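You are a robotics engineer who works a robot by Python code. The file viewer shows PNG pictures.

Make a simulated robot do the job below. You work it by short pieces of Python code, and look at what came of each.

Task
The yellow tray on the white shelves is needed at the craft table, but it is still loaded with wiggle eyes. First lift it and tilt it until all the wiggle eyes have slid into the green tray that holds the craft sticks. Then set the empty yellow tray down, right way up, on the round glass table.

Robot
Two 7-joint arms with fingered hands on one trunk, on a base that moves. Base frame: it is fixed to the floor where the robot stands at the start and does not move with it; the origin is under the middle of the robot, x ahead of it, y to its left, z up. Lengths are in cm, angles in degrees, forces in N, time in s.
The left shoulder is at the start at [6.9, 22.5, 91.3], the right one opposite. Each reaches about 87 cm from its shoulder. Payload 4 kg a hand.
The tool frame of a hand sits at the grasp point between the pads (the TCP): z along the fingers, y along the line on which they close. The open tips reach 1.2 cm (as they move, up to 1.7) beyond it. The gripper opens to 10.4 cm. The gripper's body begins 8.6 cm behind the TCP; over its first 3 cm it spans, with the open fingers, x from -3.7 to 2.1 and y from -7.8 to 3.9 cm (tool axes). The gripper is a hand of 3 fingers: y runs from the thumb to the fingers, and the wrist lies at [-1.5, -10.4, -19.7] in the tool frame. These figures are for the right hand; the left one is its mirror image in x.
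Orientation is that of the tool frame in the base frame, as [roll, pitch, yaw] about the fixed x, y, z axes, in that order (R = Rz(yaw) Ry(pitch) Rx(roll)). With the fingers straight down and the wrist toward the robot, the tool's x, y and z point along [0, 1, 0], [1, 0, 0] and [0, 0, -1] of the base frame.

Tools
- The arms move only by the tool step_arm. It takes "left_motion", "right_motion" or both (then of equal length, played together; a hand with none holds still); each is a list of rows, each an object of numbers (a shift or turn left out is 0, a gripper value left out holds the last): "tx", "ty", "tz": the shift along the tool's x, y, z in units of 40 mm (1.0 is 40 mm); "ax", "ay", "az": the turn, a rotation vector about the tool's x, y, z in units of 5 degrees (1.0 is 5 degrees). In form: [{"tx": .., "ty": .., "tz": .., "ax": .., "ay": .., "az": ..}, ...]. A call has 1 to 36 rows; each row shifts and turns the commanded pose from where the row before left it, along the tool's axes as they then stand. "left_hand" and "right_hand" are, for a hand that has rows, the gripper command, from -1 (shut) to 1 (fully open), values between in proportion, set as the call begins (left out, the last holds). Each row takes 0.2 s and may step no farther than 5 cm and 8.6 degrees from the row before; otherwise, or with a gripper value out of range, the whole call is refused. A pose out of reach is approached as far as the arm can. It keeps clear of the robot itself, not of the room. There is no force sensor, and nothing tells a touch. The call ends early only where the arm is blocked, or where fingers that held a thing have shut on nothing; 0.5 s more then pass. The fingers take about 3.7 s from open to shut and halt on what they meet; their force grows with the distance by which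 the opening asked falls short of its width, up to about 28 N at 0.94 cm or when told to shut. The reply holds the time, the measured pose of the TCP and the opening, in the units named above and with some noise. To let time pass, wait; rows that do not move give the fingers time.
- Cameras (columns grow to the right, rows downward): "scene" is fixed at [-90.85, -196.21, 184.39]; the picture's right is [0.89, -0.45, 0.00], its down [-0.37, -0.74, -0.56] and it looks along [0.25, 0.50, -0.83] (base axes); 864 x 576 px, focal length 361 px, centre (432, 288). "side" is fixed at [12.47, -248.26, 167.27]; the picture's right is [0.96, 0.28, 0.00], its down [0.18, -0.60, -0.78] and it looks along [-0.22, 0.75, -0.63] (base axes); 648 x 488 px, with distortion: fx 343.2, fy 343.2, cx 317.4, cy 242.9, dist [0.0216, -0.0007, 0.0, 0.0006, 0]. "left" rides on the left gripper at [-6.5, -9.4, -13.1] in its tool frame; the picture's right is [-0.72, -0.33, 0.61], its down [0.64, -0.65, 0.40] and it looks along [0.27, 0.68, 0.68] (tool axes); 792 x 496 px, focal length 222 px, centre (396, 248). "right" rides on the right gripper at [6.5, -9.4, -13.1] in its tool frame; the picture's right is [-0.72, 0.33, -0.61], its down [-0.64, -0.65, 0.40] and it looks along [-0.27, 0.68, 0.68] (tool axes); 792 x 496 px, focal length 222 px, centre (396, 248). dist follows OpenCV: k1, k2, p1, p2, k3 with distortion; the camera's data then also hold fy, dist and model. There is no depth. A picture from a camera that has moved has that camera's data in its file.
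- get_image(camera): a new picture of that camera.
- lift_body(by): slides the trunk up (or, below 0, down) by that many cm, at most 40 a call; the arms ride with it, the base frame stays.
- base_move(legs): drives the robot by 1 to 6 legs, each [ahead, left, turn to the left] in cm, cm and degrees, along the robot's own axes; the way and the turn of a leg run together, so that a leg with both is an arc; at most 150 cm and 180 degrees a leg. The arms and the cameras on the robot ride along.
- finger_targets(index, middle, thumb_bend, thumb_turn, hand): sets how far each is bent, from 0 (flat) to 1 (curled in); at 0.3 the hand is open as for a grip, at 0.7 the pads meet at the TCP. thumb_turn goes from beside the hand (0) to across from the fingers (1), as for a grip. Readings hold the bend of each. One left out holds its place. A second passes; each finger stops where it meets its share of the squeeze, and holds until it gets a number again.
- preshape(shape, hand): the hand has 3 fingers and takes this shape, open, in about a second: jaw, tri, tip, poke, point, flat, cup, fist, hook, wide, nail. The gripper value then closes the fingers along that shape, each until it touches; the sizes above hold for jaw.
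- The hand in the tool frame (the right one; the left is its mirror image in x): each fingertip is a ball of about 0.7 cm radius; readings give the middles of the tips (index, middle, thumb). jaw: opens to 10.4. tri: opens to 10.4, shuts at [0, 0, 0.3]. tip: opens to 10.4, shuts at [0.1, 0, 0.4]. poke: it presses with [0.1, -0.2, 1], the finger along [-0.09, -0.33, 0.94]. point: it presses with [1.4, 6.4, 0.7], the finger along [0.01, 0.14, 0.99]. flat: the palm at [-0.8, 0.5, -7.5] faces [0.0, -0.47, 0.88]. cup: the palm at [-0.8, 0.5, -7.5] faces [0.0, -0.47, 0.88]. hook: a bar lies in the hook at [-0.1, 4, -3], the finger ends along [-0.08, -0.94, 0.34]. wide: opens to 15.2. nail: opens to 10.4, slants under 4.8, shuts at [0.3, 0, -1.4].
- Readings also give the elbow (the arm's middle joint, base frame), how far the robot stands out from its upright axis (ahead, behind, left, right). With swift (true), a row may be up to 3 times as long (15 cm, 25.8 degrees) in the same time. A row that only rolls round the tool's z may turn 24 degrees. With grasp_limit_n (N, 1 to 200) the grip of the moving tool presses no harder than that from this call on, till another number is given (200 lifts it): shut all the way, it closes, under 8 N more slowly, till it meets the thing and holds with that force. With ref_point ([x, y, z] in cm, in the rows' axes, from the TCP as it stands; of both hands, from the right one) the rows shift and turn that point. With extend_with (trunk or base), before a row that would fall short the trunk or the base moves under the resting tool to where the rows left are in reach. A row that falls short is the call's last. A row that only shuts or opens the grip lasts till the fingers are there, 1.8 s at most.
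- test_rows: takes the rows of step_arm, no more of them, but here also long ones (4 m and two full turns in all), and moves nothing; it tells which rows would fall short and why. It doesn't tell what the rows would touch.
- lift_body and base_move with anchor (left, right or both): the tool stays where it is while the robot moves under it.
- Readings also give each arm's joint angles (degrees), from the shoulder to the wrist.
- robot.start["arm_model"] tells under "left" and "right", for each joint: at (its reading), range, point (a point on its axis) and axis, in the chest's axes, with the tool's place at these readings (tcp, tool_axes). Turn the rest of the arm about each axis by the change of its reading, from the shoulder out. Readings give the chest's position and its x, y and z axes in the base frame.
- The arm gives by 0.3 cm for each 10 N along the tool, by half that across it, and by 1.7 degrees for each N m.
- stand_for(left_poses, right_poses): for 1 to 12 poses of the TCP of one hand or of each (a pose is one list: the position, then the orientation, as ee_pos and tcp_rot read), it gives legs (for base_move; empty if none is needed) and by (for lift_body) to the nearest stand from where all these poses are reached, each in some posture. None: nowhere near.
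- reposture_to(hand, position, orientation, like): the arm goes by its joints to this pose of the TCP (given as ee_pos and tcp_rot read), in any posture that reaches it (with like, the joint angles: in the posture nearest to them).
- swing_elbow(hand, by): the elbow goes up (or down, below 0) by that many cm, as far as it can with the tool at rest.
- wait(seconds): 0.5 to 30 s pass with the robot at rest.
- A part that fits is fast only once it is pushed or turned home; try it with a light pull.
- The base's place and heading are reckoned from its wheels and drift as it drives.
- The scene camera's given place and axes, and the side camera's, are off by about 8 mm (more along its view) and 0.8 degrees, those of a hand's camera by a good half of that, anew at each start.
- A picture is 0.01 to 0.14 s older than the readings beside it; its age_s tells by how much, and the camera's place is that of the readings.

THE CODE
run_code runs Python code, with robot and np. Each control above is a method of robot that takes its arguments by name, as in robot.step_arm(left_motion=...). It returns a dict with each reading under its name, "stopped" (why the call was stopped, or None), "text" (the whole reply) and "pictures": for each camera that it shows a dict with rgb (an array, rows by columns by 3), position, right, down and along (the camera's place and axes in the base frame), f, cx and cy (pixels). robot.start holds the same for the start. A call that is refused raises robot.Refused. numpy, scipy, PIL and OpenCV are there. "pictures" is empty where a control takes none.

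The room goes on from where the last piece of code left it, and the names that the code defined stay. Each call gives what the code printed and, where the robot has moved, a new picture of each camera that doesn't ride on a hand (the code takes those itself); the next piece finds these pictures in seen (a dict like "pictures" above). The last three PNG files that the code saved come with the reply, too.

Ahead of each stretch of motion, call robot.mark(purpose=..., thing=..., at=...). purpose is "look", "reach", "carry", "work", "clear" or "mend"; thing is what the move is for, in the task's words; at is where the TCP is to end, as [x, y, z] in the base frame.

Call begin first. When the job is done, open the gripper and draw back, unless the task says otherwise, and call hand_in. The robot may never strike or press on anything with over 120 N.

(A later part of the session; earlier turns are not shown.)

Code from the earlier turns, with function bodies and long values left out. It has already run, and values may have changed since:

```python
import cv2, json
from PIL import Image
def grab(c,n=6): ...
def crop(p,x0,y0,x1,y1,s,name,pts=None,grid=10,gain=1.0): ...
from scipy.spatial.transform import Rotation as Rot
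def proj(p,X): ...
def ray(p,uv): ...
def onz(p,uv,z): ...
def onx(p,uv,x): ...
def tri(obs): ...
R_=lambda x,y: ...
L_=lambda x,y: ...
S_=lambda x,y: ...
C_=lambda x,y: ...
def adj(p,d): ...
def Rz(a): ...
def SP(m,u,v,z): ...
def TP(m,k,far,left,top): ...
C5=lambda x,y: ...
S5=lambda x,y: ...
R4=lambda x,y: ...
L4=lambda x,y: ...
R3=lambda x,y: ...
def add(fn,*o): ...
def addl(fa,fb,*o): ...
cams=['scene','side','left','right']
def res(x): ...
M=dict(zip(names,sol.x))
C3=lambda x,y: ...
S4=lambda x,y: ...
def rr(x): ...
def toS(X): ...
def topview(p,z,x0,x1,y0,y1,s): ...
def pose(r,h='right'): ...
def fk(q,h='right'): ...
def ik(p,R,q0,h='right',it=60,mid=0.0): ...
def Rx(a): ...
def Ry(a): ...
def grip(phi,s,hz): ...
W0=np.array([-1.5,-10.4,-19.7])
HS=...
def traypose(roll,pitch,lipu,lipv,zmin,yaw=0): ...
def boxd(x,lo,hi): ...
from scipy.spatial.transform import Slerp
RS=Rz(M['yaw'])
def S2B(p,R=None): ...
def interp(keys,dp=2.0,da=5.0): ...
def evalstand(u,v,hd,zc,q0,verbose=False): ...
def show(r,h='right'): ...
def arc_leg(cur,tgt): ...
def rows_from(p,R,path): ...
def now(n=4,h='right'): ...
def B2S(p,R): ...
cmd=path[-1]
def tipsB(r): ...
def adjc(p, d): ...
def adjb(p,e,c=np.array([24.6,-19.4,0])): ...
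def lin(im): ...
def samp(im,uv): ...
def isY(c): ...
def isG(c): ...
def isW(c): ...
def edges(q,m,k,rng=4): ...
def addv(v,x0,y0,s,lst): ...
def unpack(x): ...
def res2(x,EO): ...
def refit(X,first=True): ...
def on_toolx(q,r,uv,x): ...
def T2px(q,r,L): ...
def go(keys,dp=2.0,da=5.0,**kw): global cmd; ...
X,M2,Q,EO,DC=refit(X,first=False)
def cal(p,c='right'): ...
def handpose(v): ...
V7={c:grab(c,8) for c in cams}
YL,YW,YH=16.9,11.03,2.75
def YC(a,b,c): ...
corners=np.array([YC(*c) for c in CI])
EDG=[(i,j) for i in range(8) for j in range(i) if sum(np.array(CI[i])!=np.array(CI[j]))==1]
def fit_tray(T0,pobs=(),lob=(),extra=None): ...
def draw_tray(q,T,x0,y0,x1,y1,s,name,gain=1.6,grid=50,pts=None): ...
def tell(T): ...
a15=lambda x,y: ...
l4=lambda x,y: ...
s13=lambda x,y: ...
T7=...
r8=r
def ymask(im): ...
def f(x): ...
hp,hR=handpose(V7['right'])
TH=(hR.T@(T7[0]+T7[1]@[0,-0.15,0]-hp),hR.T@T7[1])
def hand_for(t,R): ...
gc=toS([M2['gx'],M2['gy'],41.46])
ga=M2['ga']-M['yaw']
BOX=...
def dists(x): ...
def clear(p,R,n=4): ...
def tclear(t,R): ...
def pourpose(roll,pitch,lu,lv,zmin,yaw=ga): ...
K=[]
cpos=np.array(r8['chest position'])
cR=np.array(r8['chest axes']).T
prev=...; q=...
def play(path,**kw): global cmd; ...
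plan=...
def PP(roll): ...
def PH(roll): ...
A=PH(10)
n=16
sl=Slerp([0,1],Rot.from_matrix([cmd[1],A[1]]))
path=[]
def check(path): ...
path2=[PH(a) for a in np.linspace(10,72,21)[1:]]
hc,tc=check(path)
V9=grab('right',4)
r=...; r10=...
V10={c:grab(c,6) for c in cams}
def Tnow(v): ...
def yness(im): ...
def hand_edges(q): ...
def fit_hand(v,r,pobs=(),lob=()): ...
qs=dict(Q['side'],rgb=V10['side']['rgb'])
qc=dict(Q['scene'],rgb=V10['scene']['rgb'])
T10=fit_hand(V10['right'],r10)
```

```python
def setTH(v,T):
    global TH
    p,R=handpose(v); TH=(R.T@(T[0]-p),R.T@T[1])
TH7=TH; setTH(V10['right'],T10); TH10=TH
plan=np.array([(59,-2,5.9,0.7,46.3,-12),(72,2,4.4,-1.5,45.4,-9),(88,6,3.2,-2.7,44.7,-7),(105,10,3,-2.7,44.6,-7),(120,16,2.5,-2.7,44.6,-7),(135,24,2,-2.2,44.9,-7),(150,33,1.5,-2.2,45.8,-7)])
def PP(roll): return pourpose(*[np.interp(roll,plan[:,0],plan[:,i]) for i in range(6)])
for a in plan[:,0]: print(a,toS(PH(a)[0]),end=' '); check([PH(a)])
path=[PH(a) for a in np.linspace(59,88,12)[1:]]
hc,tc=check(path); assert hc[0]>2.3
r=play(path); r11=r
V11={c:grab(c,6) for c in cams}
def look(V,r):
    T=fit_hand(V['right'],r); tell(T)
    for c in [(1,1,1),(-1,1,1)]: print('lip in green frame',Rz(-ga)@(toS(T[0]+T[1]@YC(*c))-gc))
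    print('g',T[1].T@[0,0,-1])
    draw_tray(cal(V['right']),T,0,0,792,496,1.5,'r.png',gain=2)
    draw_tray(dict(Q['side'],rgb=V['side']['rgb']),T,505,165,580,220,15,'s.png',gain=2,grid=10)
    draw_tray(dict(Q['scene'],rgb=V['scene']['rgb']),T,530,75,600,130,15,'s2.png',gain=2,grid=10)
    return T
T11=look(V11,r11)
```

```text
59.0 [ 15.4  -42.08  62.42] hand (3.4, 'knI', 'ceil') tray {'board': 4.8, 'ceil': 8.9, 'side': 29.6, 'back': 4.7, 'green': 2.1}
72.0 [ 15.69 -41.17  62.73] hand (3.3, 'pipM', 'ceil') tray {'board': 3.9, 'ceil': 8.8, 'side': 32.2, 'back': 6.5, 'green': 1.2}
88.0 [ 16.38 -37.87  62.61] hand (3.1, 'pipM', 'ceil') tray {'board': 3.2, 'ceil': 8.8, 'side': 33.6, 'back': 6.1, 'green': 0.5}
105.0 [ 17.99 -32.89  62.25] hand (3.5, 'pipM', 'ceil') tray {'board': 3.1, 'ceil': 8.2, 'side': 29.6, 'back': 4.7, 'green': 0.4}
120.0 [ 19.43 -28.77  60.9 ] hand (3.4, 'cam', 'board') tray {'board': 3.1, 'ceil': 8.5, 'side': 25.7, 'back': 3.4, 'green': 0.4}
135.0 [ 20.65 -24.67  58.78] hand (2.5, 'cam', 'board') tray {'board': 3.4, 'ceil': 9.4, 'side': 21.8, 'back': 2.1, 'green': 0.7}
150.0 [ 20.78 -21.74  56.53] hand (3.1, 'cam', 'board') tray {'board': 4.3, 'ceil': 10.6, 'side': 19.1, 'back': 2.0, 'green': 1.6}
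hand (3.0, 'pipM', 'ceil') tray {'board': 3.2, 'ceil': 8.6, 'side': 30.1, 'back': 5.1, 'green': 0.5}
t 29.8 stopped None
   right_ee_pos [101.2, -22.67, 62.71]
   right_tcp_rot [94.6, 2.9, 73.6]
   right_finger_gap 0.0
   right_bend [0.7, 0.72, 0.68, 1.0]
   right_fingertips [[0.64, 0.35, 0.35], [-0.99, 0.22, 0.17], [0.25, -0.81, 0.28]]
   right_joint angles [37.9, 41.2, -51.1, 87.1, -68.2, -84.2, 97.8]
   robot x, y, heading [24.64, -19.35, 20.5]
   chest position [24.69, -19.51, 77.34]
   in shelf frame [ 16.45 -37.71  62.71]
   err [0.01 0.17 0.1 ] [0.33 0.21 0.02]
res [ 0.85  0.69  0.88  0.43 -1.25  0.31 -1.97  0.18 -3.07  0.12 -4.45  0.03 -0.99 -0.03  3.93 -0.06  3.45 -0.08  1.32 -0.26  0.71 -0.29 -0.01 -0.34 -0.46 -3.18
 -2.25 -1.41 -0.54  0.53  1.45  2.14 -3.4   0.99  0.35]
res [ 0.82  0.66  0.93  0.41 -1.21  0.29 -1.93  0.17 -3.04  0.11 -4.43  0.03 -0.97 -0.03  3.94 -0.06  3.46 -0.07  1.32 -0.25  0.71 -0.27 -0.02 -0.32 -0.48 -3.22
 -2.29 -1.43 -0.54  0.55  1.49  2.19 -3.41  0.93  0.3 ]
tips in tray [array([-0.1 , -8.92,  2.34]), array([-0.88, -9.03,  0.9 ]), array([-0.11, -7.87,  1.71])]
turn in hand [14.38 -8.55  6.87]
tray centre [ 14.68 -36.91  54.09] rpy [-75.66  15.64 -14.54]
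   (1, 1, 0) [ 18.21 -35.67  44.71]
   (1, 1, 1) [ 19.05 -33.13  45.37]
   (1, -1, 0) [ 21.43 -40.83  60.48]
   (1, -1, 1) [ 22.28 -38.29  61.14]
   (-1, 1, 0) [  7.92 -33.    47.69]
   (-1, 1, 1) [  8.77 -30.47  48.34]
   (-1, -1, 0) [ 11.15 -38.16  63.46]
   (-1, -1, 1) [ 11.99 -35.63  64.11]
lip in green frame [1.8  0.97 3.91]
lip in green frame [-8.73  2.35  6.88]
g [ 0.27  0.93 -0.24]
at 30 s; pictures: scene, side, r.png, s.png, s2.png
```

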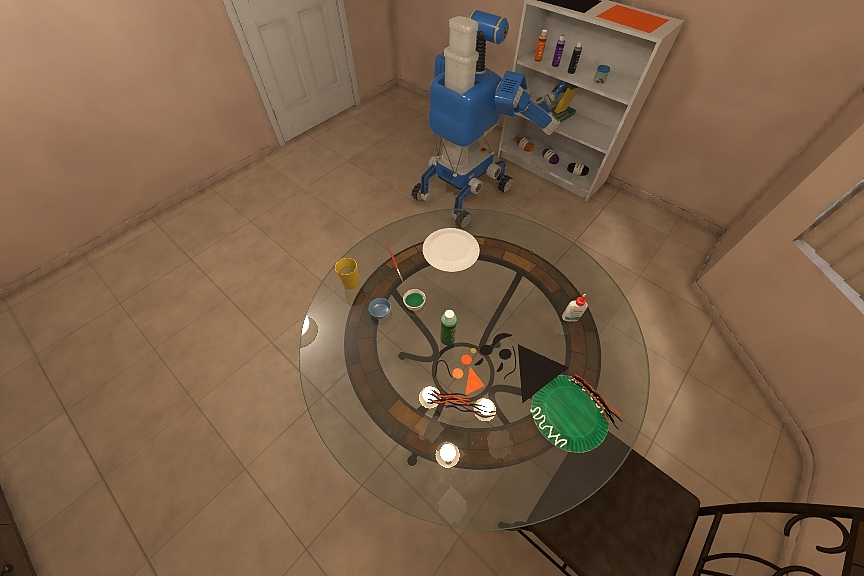

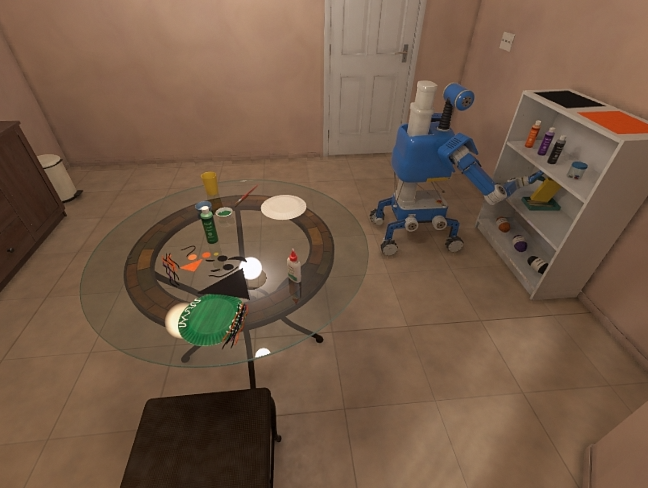

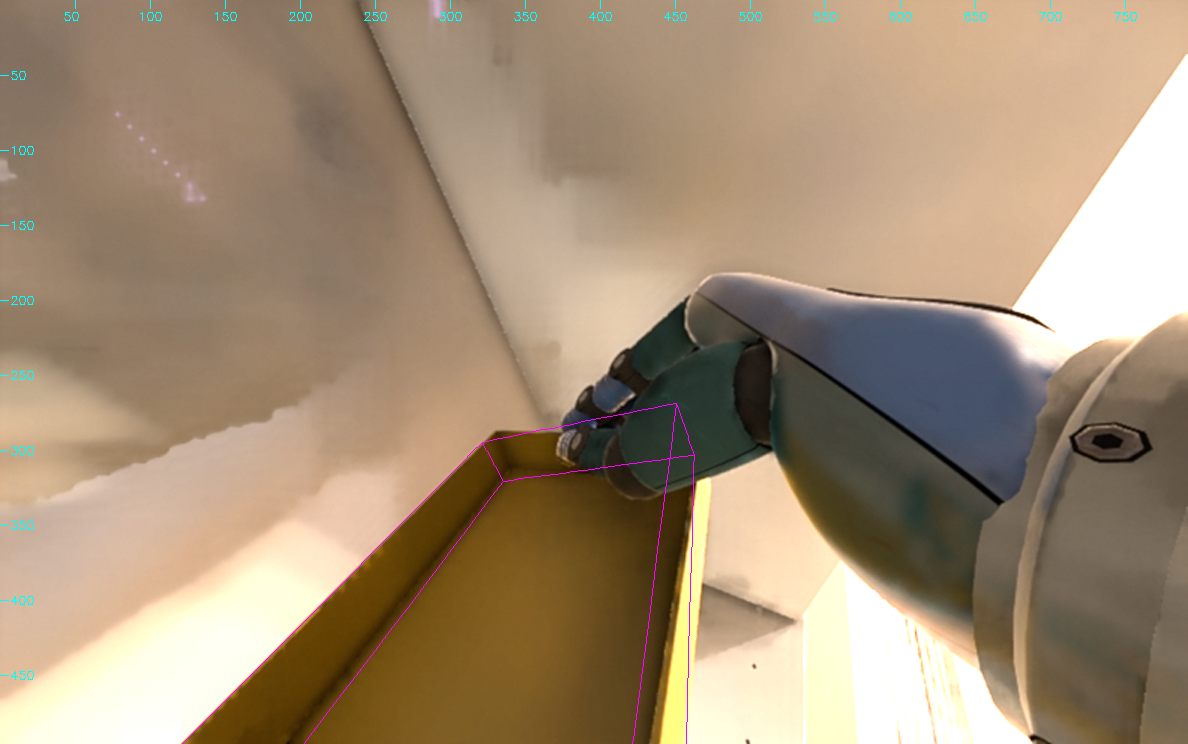

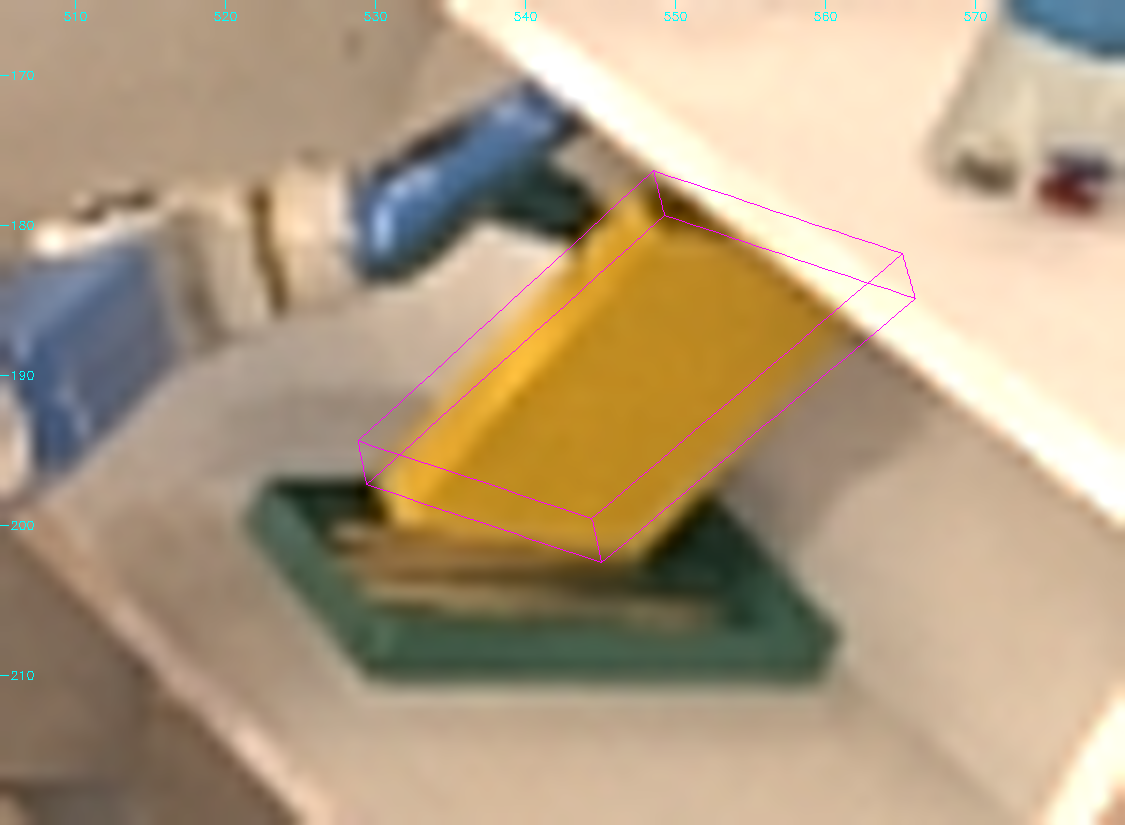

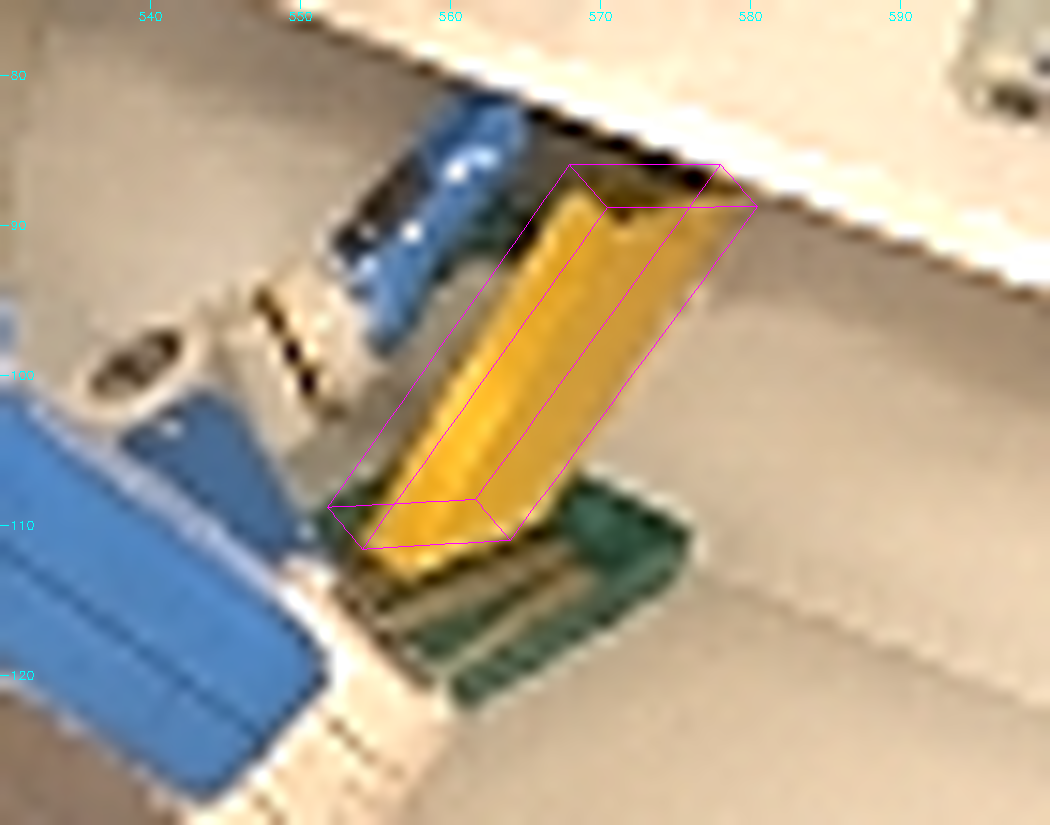

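```python
y=yness(V11['right']['rgb']); print(y[450,440:470]); print(y[400,205:230])
def hand_edges(q):
    y=yness(cv2.GaussianBlur(q['rgb'],(0,0),0.7)); m=(y>0.2).astype(np.uint8); m=cv2.morphologyEx(m,cv2.MORPH_OPEN,np.ones((3,3),np.uint8))
    m[:,505:]=0
    n,lab,stt,_=cv2.connectedComponentsWithStats(m); m=lab==1+np.argmax(stt[1:,4]); L=[]
    B=q['rgb'][...,2].astype(float)
    def sub(prof,i):
        seg=prof[i-4:i+5]; f=(seg-seg[0])/(seg.min()-seg[0]-1e-6); k=np.argmax(f>.5); return i-4+k-1+(.5-f[k-1])/(f[k]-f[k-1]+1e-9)+.5-0.35
    for v in range(325,494,14):
        w=np.where(m[v])[0]
        if len(w)<20: continue
        L.append((q,np.array([sub(B[v],w.min()),v+.5]),YC(1,1,1),YC(1,-1,1)))
        if v>335: L.append((q,np.array([792-sub(B[v,::-1],791-w.max()),v+.5]),'near',None))
    for u in range(340,368,4):
        w=np.where(m[:,u])[0]; L.append((q,np.array([u+.5,sub(B[:,u],w.min())]),YC(1,-1,1),YC(-1,-1,1)))
    return L
T11=look(V11,r11)
```

```text
[0.49 0.39 0.44 0.5  0.59 0.49 0.36 0.33 0.35 0.37 0.37 0.37 0.37 0.36 0.37 0.37 0.37 0.37 0.36 0.32 0.24 0.17 0.1  0.07 0.07 0.06 0.07 0.07 0.07 0.06]
[0.08 0.07 0.07 0.07 0.07 0.07 0.07 0.07 0.07 0.07 0.09 0.14 0.28 0.43 0.57 0.65 0.71 0.73 0.7  0.69 0.69 0.72 0.72 0.69 0.69]
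res [-0.16 -0.15 -0.54 -0.23  0.04 -0.2   0.01 -0.17  0.16 -0.11  0.65 -0.05  0.66  0.02  0.78  0.07  0.74  0.14 -0.9   0.07 -0.64  0.13 -0.41  0.14 -0.18  0.09
  0.15  0.07  0.03  0.23  0.23 -0.05  0.14 -1.53  1.2 ]
res [-0.17 -0.16 -0.54 -0.23  0.04 -0.2   0.01 -0.17  0.16 -0.11  0.65 -0.05  0.66  0.02  0.78  0.07  0.74  0.14 -0.9   0.08 -0.64  0.13 -0.41  0.14 -0.19  0.08
  0.14  0.06  0.03  0.23  0.24 -0.04  0.14 -1.53  1.19]
tips in tray [array([ 1.11, -9.29,  2.55]), array([ 0.13, -9.44,  1.23]), array([ 0.87, -8.22,  2.  ])]
turn in hand [ 5.27 -0.79  8.39]
tray centre [ 14.8  -37.69  53.55] rpy [-77.8    6.3   -7.63]
   (1, 1, 0) [ 19.57 -36.53  44.74]
   (1, 1, 1) [ 19.99 -33.87  45.31]
   (1, -1, 0) [ 20.89 -40.31  61.15]
   (1, -1, 1) [ 21.31 -37.65  61.73]
   (-1, 1, 0) [  8.7  -35.07  45.95]
   (-1, 1, 1) [  9.12 -32.42  46.52]
   (-1, -1, 0) [ 10.02 -38.85  62.36]
   (-1, -1, 1) [ 10.44 -36.2   62.94]
lip in green frame [2.82 0.35 3.85]
lip in green frame [-8.14  0.46  5.06]
g [ 0.11  0.97 -0.21]
at 30 s; pictures: r.png, s.png, s2.png
```

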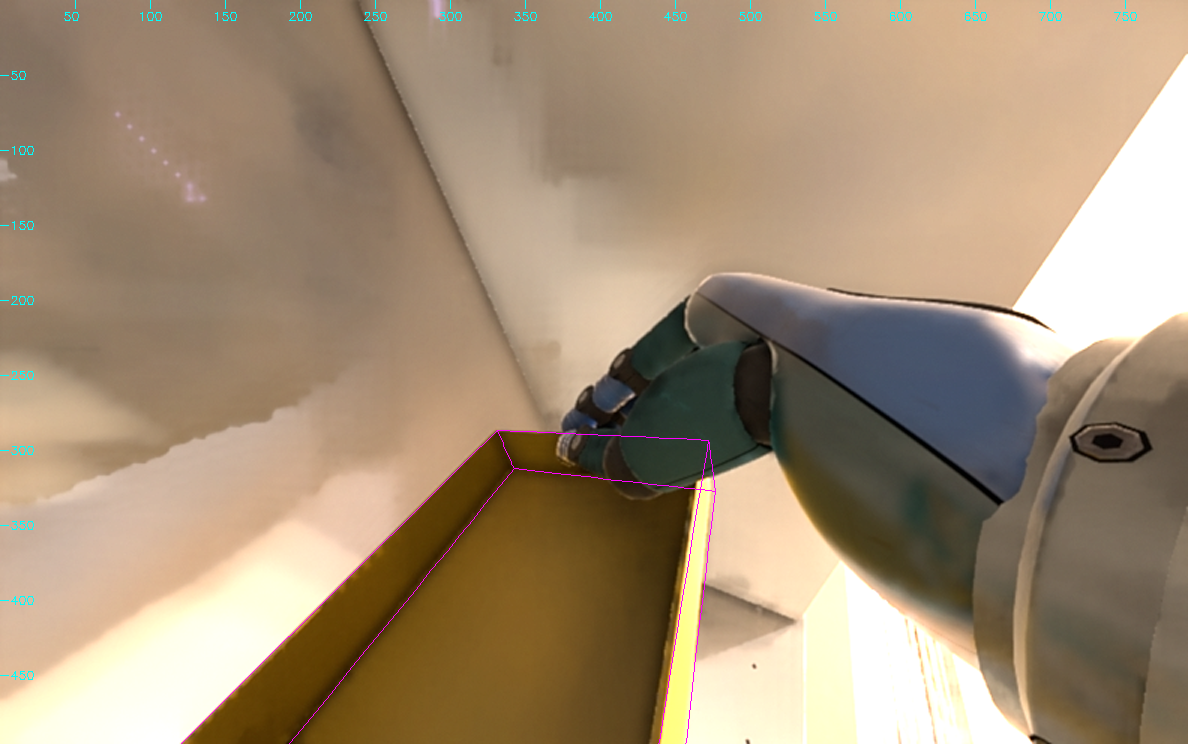

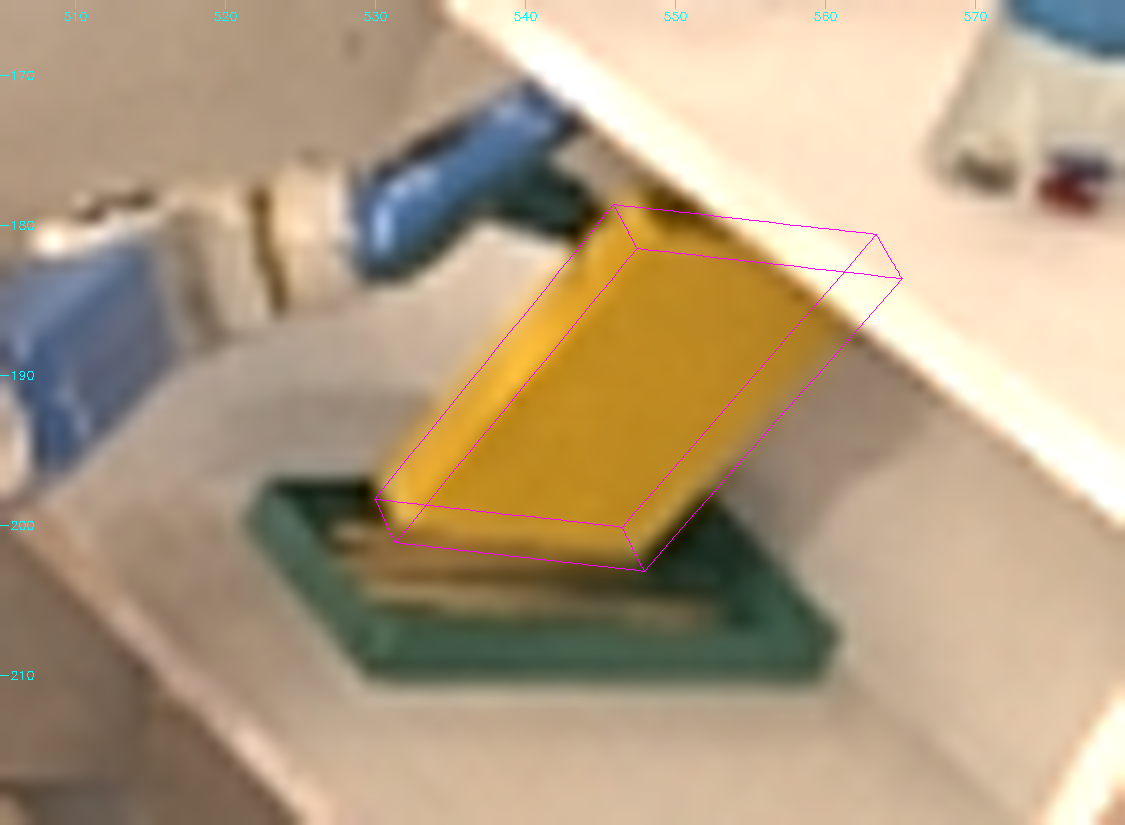

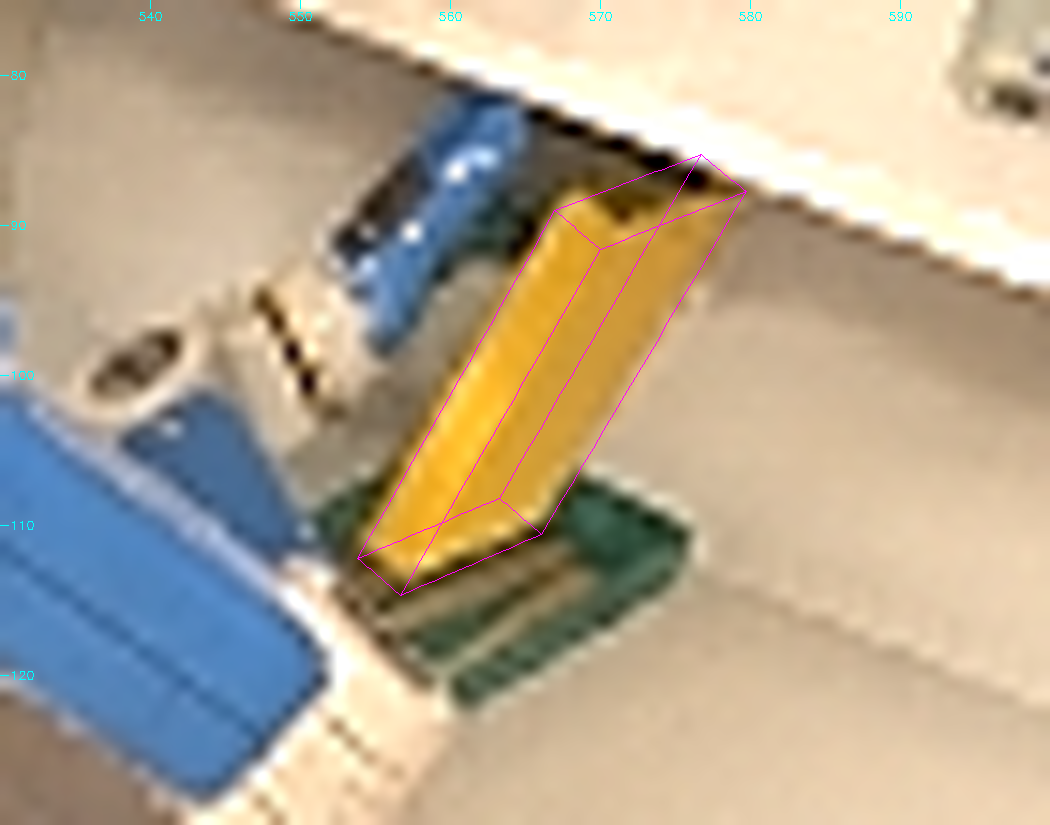

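```python
T11=(T11[0]+RS@[0.2,0,0.2],T11[1]); setTH(V11['right'],T11); TH11=TH
PIV=np.array([0,-0.3,0.27])
def THpred(roll,roll0,TH0,k):
    a=k*(np.sin(np.radians(roll-98))-np.sin(np.radians(roll0-98))); Rr=Rot.from_rotvec(np.radians(a)*np.array([.45,0,.893])).as_matrix()
    return PIV+Rr@(TH0[0]-PIV),Rr@TH0[1]
def PHp(roll,roll0,TH0,k):
    t,R=PP(roll); th=THpred(roll,roll0,TH0,k); Rh=R@th[1].T; return S2B(t-Rh@th[0],Rh)
plan=np.array([(78,6.3,3.0,0.3,44.9,-7.6),(86,7,3.7,-1.1,44.8,-7),(100,9.5,4,-1.6,44.7,-7),(120,16,3,-2,44.6,-7),(135,24,2,-2.2,44.9,-7)])
for a in plan[:,0]:
    h=PHp(a,78,TH11,30); print(a,toS(h[0]),clear(*B2S(*h)),tclear(*PP(a)))
print(robot.test_rows(right_motion=rows_from(*cmd,[PHp(a,78,TH11,30) for a in np.linspace(78,135,12)[1:]]))['text'])
path=[PHp(a,78,TH11,30) for a in np.linspace(78,100,16)[1:]]
hc,tc=check(path); assert hc[0]>2.3
r=play(path); r12=r
V12={c:grab(c,6) for c in cams}
T12=look(V12,r12)
```

```text
78.0 [ 16.29 -37.76  62.68] [(3.0, 'pipM', 'ceil'), (4.1, 'pipI', 'ceil'), (4.2, 'knM', 'ceil'), (4.3, 'knI', 'ceil')] {'board': 3.4, 'ceil': 8.4, 'side': 30.5, 'back': 6.3, 'green': 0.7}
86.0 [ 17.4  -36.93  62.66] [(3.1, 'pipM', 'ceil'), (3.9, 'cam', 'green'), (4.5, 'knM', 'ceil'), (4.6, 'pipI', 'ceil')] {'board': 3.3, 'ceil': 8.4, 'side': 32.1, 'back': 5.2, 'green': 0.6}
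100.0 [ 18.91 -33.36  62.4 ] [(1.0, 'cam', 'green'), (3.5, 'cam', 'board'), (3.6, 'lens', 'green'), (3.9, 'pipM', 'ceil')] {'board': 3.2, 'ceil': 8.1, 'side': 30.0, 'back': 3.8, 'green': 0.5}
120.0 [ 20.06 -28.15  60.64] [(1.2, 'cam', 'green'), (2.9, 'cam', 'board'), (2.9, 'lens', 'green'), (5.5, 'lens', 'board')] {'board': 3.1, 'ceil': 8.5, 'side': 25.0, 'back': 2.8, 'green': 0.4}
135.0 [ 20.65 -24.74  58.48] [(3.5, 'cam', 'green'), (4.8, 'lens', 'green'), (5.3, 'cam', 'board'), (7.4, 'lens', 'board')] {'board': 3.4, 'ceil': 9.4, 'side': 21.8, 'back': 2.1, 'green': 0.7}
every row is in reach
right fingertips at the last pose, as now bent (base frame): [[100.7, -8.6, 58.1], [100.4, -8.9, 59.6], [100.7, -9.8, 58.4]]
hand (1.0, 'cam', 'green') tray {'board': 3.3, 'ceil': 7.7, 'side': 30.1, 'back': 3.8, 'green': 0.6}
Traceback (most recent call last):
  File "code27", line 14, in <module>
    hc,tc=check(path); assert hc[0]>2.3
                              ^^^^^^^^^
AssertionError
at 30 s; pictures: scene, side
```

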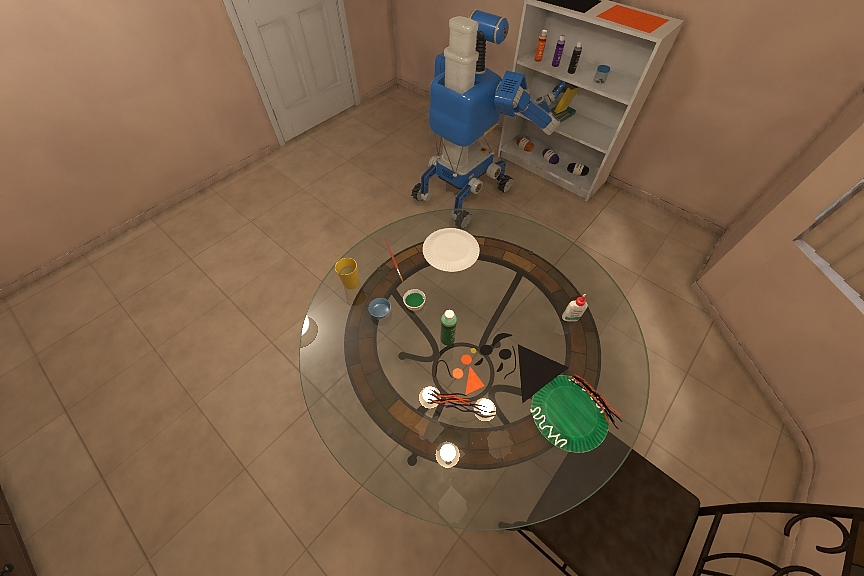

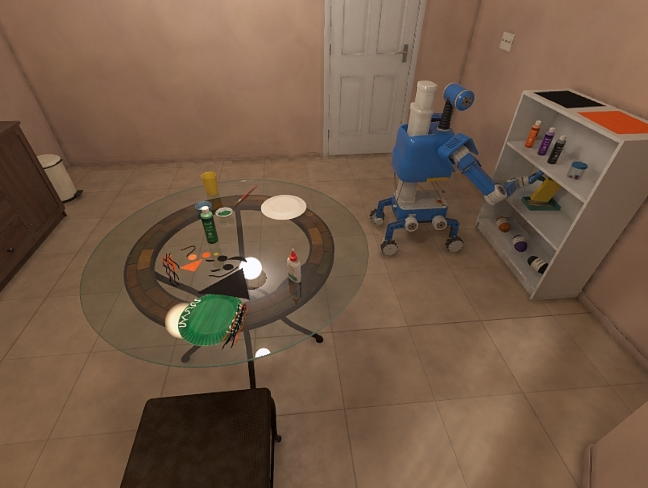

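```python
plan=np.array([(78,6.3,3.0,0.3,44.9,-7.6),(86,8.5,3.4,-1.1,44.8,-7),(100,13,3.4,-1.6,44.8,-7),(120,19,2.5,-2,44.7,-7),(135,24,2,-2.2,44.9,-7)])
for a in plan[:,0]:
    h=PHp(a,78,TH11,30); print(a,toS(h[0]),clear(*B2S(*h)),tclear(*PP(a)))
path=[PHp(a,78,TH11,30) for a in np.linspace(78,100,16)[1:]]
hc,tc=check(path); assert hc[0]>1.8
r=play(path); r12=r
V12={c:grab(c,6) for c in cams}
T12=look(V12,r12)
```

```text
78.0 [ 16.29 -37.76  62.68] [(3.0, 'pipM', 'ceil'), (4.1, 'pipI', 'ceil'), (4.2, 'knM', 'ceil'), (4.3, 'knI', 'ceil')] {'board': 3.4, 'ceil': 8.4, 'side': 30.5, 'back': 6.3, 'green': 0.7}
86.0 [ 17.57 -36.95  62.73] [(3.0, 'pipM', 'ceil'), (4.2, 'cam', 'green'), (4.3, 'knM', 'ceil'), (4.5, 'pipI', 'ceil')] {'board': 3.3, 'ceil': 8.2, 'side': 32.1, 'back': 5.1, 'green': 0.6}
100.0 [ 19.39 -33.42  62.61] [(2.1, 'cam', 'green'), (3.6, 'pipM', 'ceil'), (4.5, 'cam', 'board'), (4.5, 'lens', 'green')] {'board': 3.3, 'ceil': 7.5, 'side': 30.1, 'back': 3.4, 'green': 0.6}
120.0 [ 20.4  -28.19  60.76] [(2.1, 'cam', 'green'), (3.7, 'lens', 'green'), (3.8, 'cam', 'board'), (6.3, 'lens', 'board')] {'board': 3.2, 'ceil': 8.1, 'side': 25.1, 'back': 2.5, 'green': 0.5}
135.0 [ 20.65 -24.74  58.48] [(3.5, 'cam', 'green'), (4.8, 'lens', 'green'), (5.3, 'cam', 'board'), (7.4, 'lens', 'board')] {'board': 3.4, 'ceil': 9.4, 'side': 21.8, 'back': 2.1, 'green': 0.7}
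hand (2.1, 'cam', 'green') tray {'board': 3.3, 'ceil': 7.1, 'side': 30.1, 'back': 3.5, 'green': 0.6}
t 33.4 stopped None
   right_ee_pos [102.2, -17.68, 62.8]
   right_tcp_rot [84.4, 35.3, 76.3]
   right_finger_gap 0.0
   right_bend [0.73, 0.68, 0.73, 1.0]
   right_fingertips [[0.52, -0.69, 0.07], [-0.97, 0.7, 0.54], [-0.42, -0.1, 0.01]]
   right_joint angles [43.6, 47.8, -61.5, 86.2, -72.3, -68.1, 82.0]
   robot x, y, heading [24.64, -19.35, 20.5]
   chest position [24.73, -19.37, 77.25]
   in shelf frame [ 19.19 -33.42  62.8 ]
   err [-0.19 -0.08  0.19] [0.07 0.12 0.06]
Traceback (most recent call last):
  File "code25", line 14, in look
    T=fit_hand(V['right'],r); tell(T)
  File "code24", line 19, in fit_hand
    q=cal(v); p,R=handpose(v); L=hand_edges(q); T=(p+R@TH[0],R@TH[1])
                                 ~~~~~~~~~~^^^
  File "code26", line 13, in hand_edges
    L.append((q,np.array([sub(B[v],w.min()),v+.5]),YC(1,1,1),YC(1,-1,1)))
                          ~~~^^^^^^^^^^^^^^
  File "code26", line 9, in sub
    seg=prof[i-4:i+5]; f=(seg-seg[0])/(seg.min()-seg[0]-1e-6); k=np.argmax(f>.5); return i-4+k-1+(.5-f[k-1])/(f[k]-f[k-1]+1e-9)+.5-0.35
                              ~~~^^^
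IndexError: index 0 is out of bounds for axis 0 with size 0
at 33 s; pictures: scene, side
```

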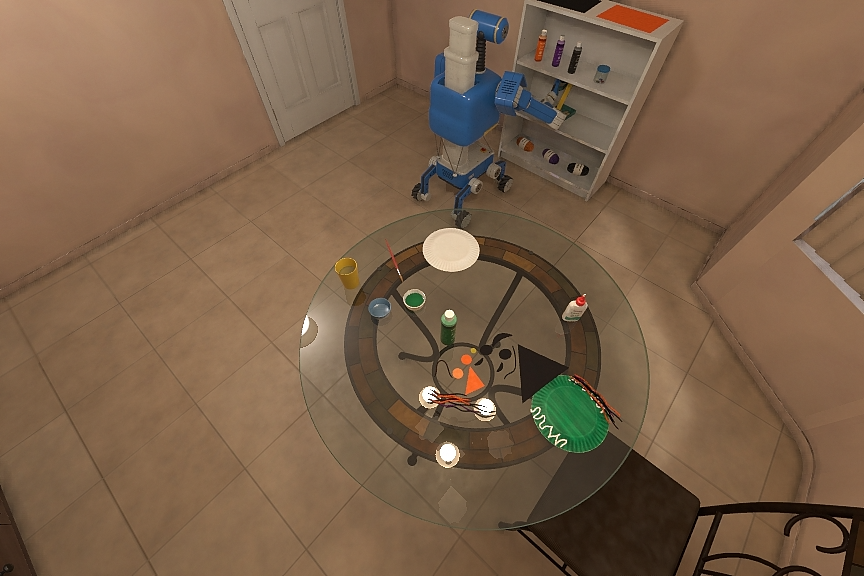

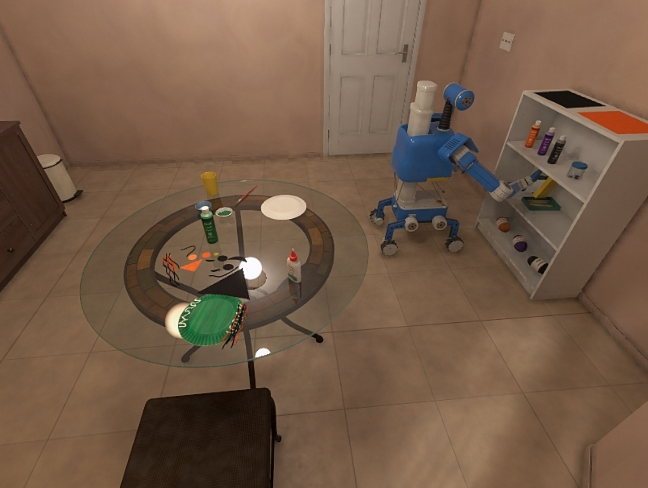

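```python
V12={c:grab(c,8) for c in cams}
p,R=handpose(V12['right']); q=cal(V12['right'])
crop(q,0,0,792,496,1.5,'r.png',gain=2,grid=50,pts=proj(q,[p+R@np.array(t) for t in r12['right_fingertips']]))
crop(V12['side'],505,165,580,220,15,'s.png',gain=2)
crop(V12['scene'],530,75,600,130,15,'s2.png',gain=2)
```

```text
at 33 s; pictures: r.png, s.png, s2.png
```

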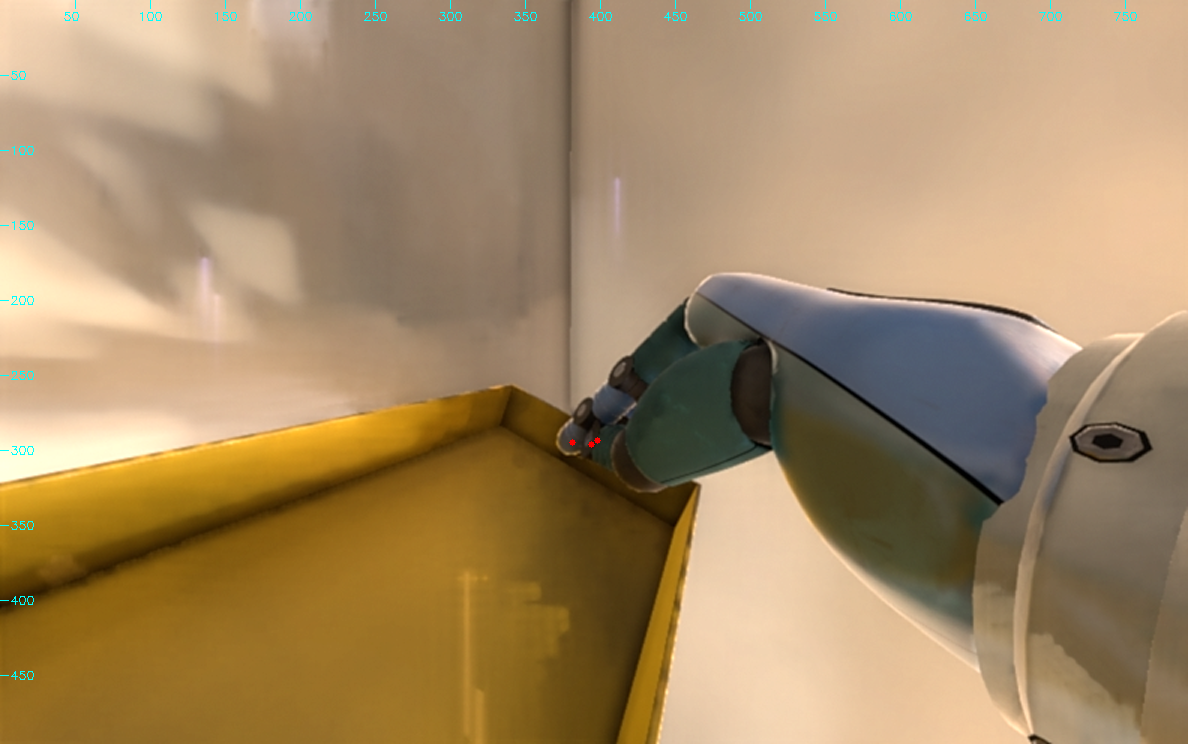

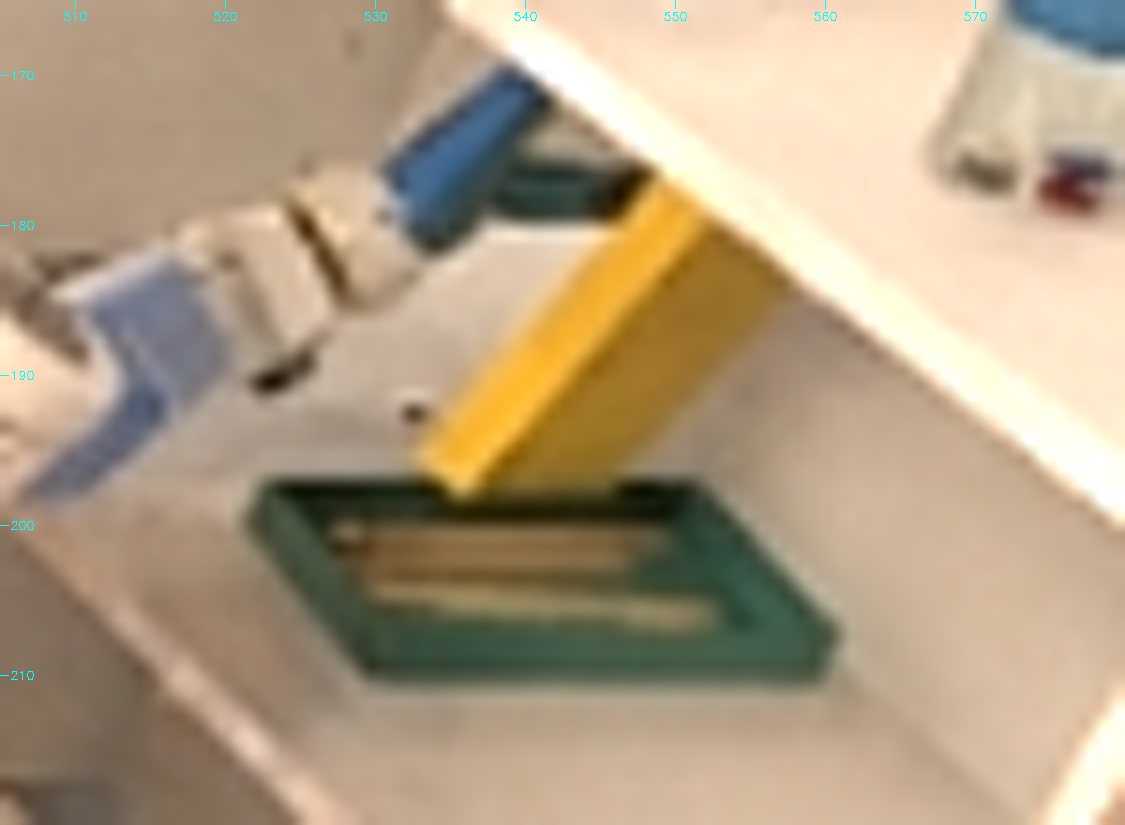

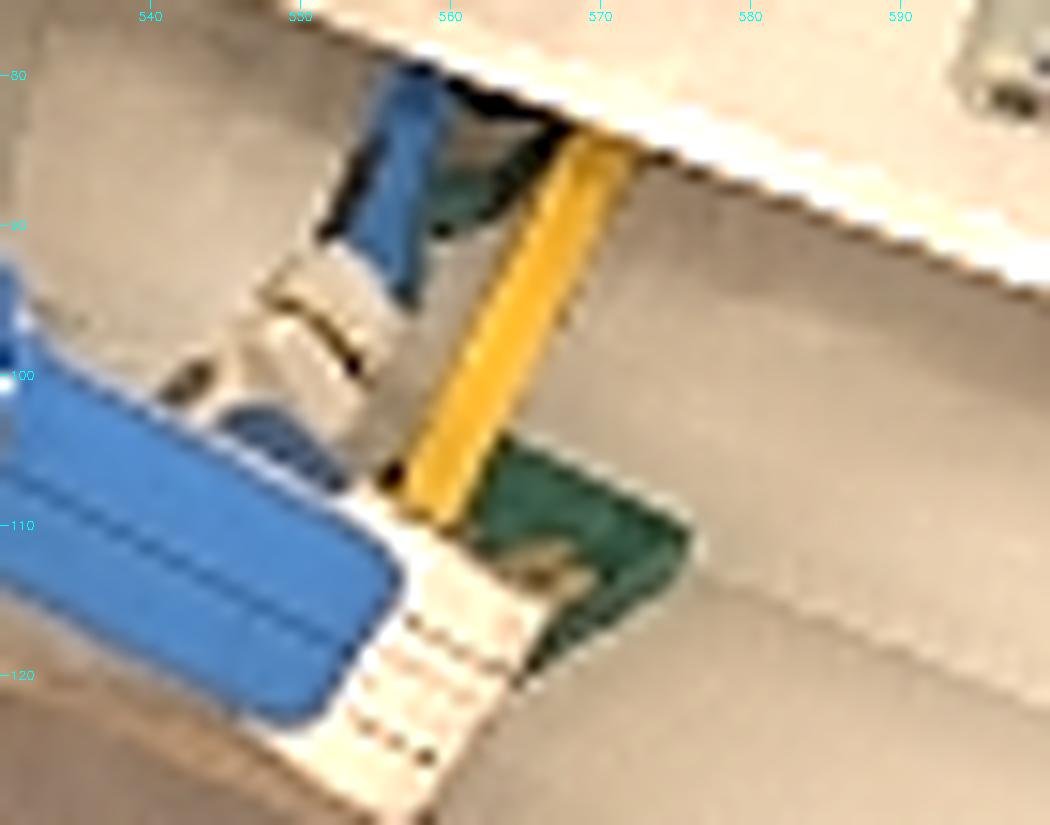

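```python
qr=cal(V12['right']); qs=dict(Q['side'],rgb=V12['side']['rgb']); qc=dict(Q['scene'],rgb=V12['scene']['rgb']); ql=cal(V12['left'],'left')
s15=lambda x,y:np.array([505+x/15,165+y/15]); c15=lambda x,y:np.array([530+x/15,75+y/15])
T0=S2B([18,-32,54],Rot.from_euler('xyz',[-85,10,30],degrees=True).as_matrix())
T12=fit_tray(T0,[(qr,a15(510,385),YC(1,-1,1)),(qr,a15(700,483),YC(-1,-1,1)),(qs,s15(418,455),YC(-1,1,1)),(qs,s15(462,500),YC(-1,1,0))],
 [(qr,a15(0,483),YC(1,1,1),YC(1,-1,1)),(qr,a15(662,742),YC(-1,1,1),YC(-1,-1,1)),(qr,a15(0,612),YC(.97,1,.06),YC(.97,-1,.06)),(qr,a15(617,742),YC(-.97,1,.06),YC(-.97,-1,.06)),
  (qc,c15(570,135),YC(-1,1,1),YC(-1,-1,1)),(qc,c15(405,480),YC(-1,1,1),YC(-1,-1,1)),(qs,s15(660,170),YC(-1,1,1),YC(-1,-1,1)),(qs,s15(790,290),YC(1,1,0),YC(1,-1,0)),(qs,s15(620,480),YC(1,1,0),YC(1,-1,0))])
tell(T12)
for c in [(1,1,1),(-1,1,1),(1,1,0),(-1,1,0)]: print('lip in green frame',Rz(-ga)@(toS(T12[0]+T12[1]@YC(*c))-gc))
print('g',T12[1].T@[0,0,-1]); print('tips',[T12[1].T@(p+R@np.array(t)-T12[0]) for t in r12['right_fingertips']]); print('tray axes in tool',R.T@T12[1])
print('spots',toS(onz(qs,(532.5,192.5),41.8)),toS(onz(qs,(528,201),42.1)),toS(onz(qc,(556,106.5),41.8)))
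draw_tray(qr,T12,0,0,792,496,1.5,'r.png',gain=2)
a=[crop(v['side'],495,175,570,220,8,'tmp.png',gain=1.9) for v in (V7,V10,V11,V12)]
Image.fromarray(np.vstack([np.hstack(a[:2]),np.hstack(a[2:])])).save('s.png')
import os; os.remove('tmp.png')
crop(ql,340,0,792,300,3,'l.png',gain=1.6,grid=50,pts=proj(ql,[onz(qs,(532.5,192.5),41.8)]))
```

```text
res [ 0.39 -0.22 -0.44 -0.02 -1.15  0.67 -0.87  0.31  0.05  0.41 -0.08 -0.75 -0.35 -0.2  -0.46 -0.33  0.1 ]
tray centre [ 17.1  -34.97  54.92] rpy [-79.48  16.34  20.49]
   (1, 1, 0) [ 19.33 -32.49  45.39]
   (1, 1, 1) [ 18.52 -29.91  45.88]
   (1, -1, 0) [ 24.79 -33.74  61.34]
   (1, -1, 1) [ 23.98 -31.16  61.82]
   (-1, 1, 0) [  9.42 -36.19  48.5 ]
   (-1, 1, 1) [  8.6  -33.61  48.98]
   (-1, -1, 0) [ 14.88 -37.45  64.44]
   (-1, -1, 1) [ 14.06 -34.87  64.92]
lip in green frame [0.87 4.1  4.42]
lip in green frame [-8.51 -0.79  7.52]
lip in green frame [2.   1.64 3.93]
lip in green frame [-7.39 -3.25  7.04]
g [ 0.28  0.94 -0.18]
tips [array([ 0.56, -7.12,  2.1 ]), array([-0.13, -9.08,  1.97]), array([-0.13, -7.99,  2.12])]
tray axes in tool [[ 0.81  0.44  0.39]
 [ 0.17 -0.81  0.56]
 [ 0.56 -0.39 -0.73]]
spots [ 21.32 -18.09  41.8 ] [ 11.59 -28.95  42.1 ] [ 24.68 -26.36  41.8 ]
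at 33 s; pictures: r.png, s.png, l.png
```

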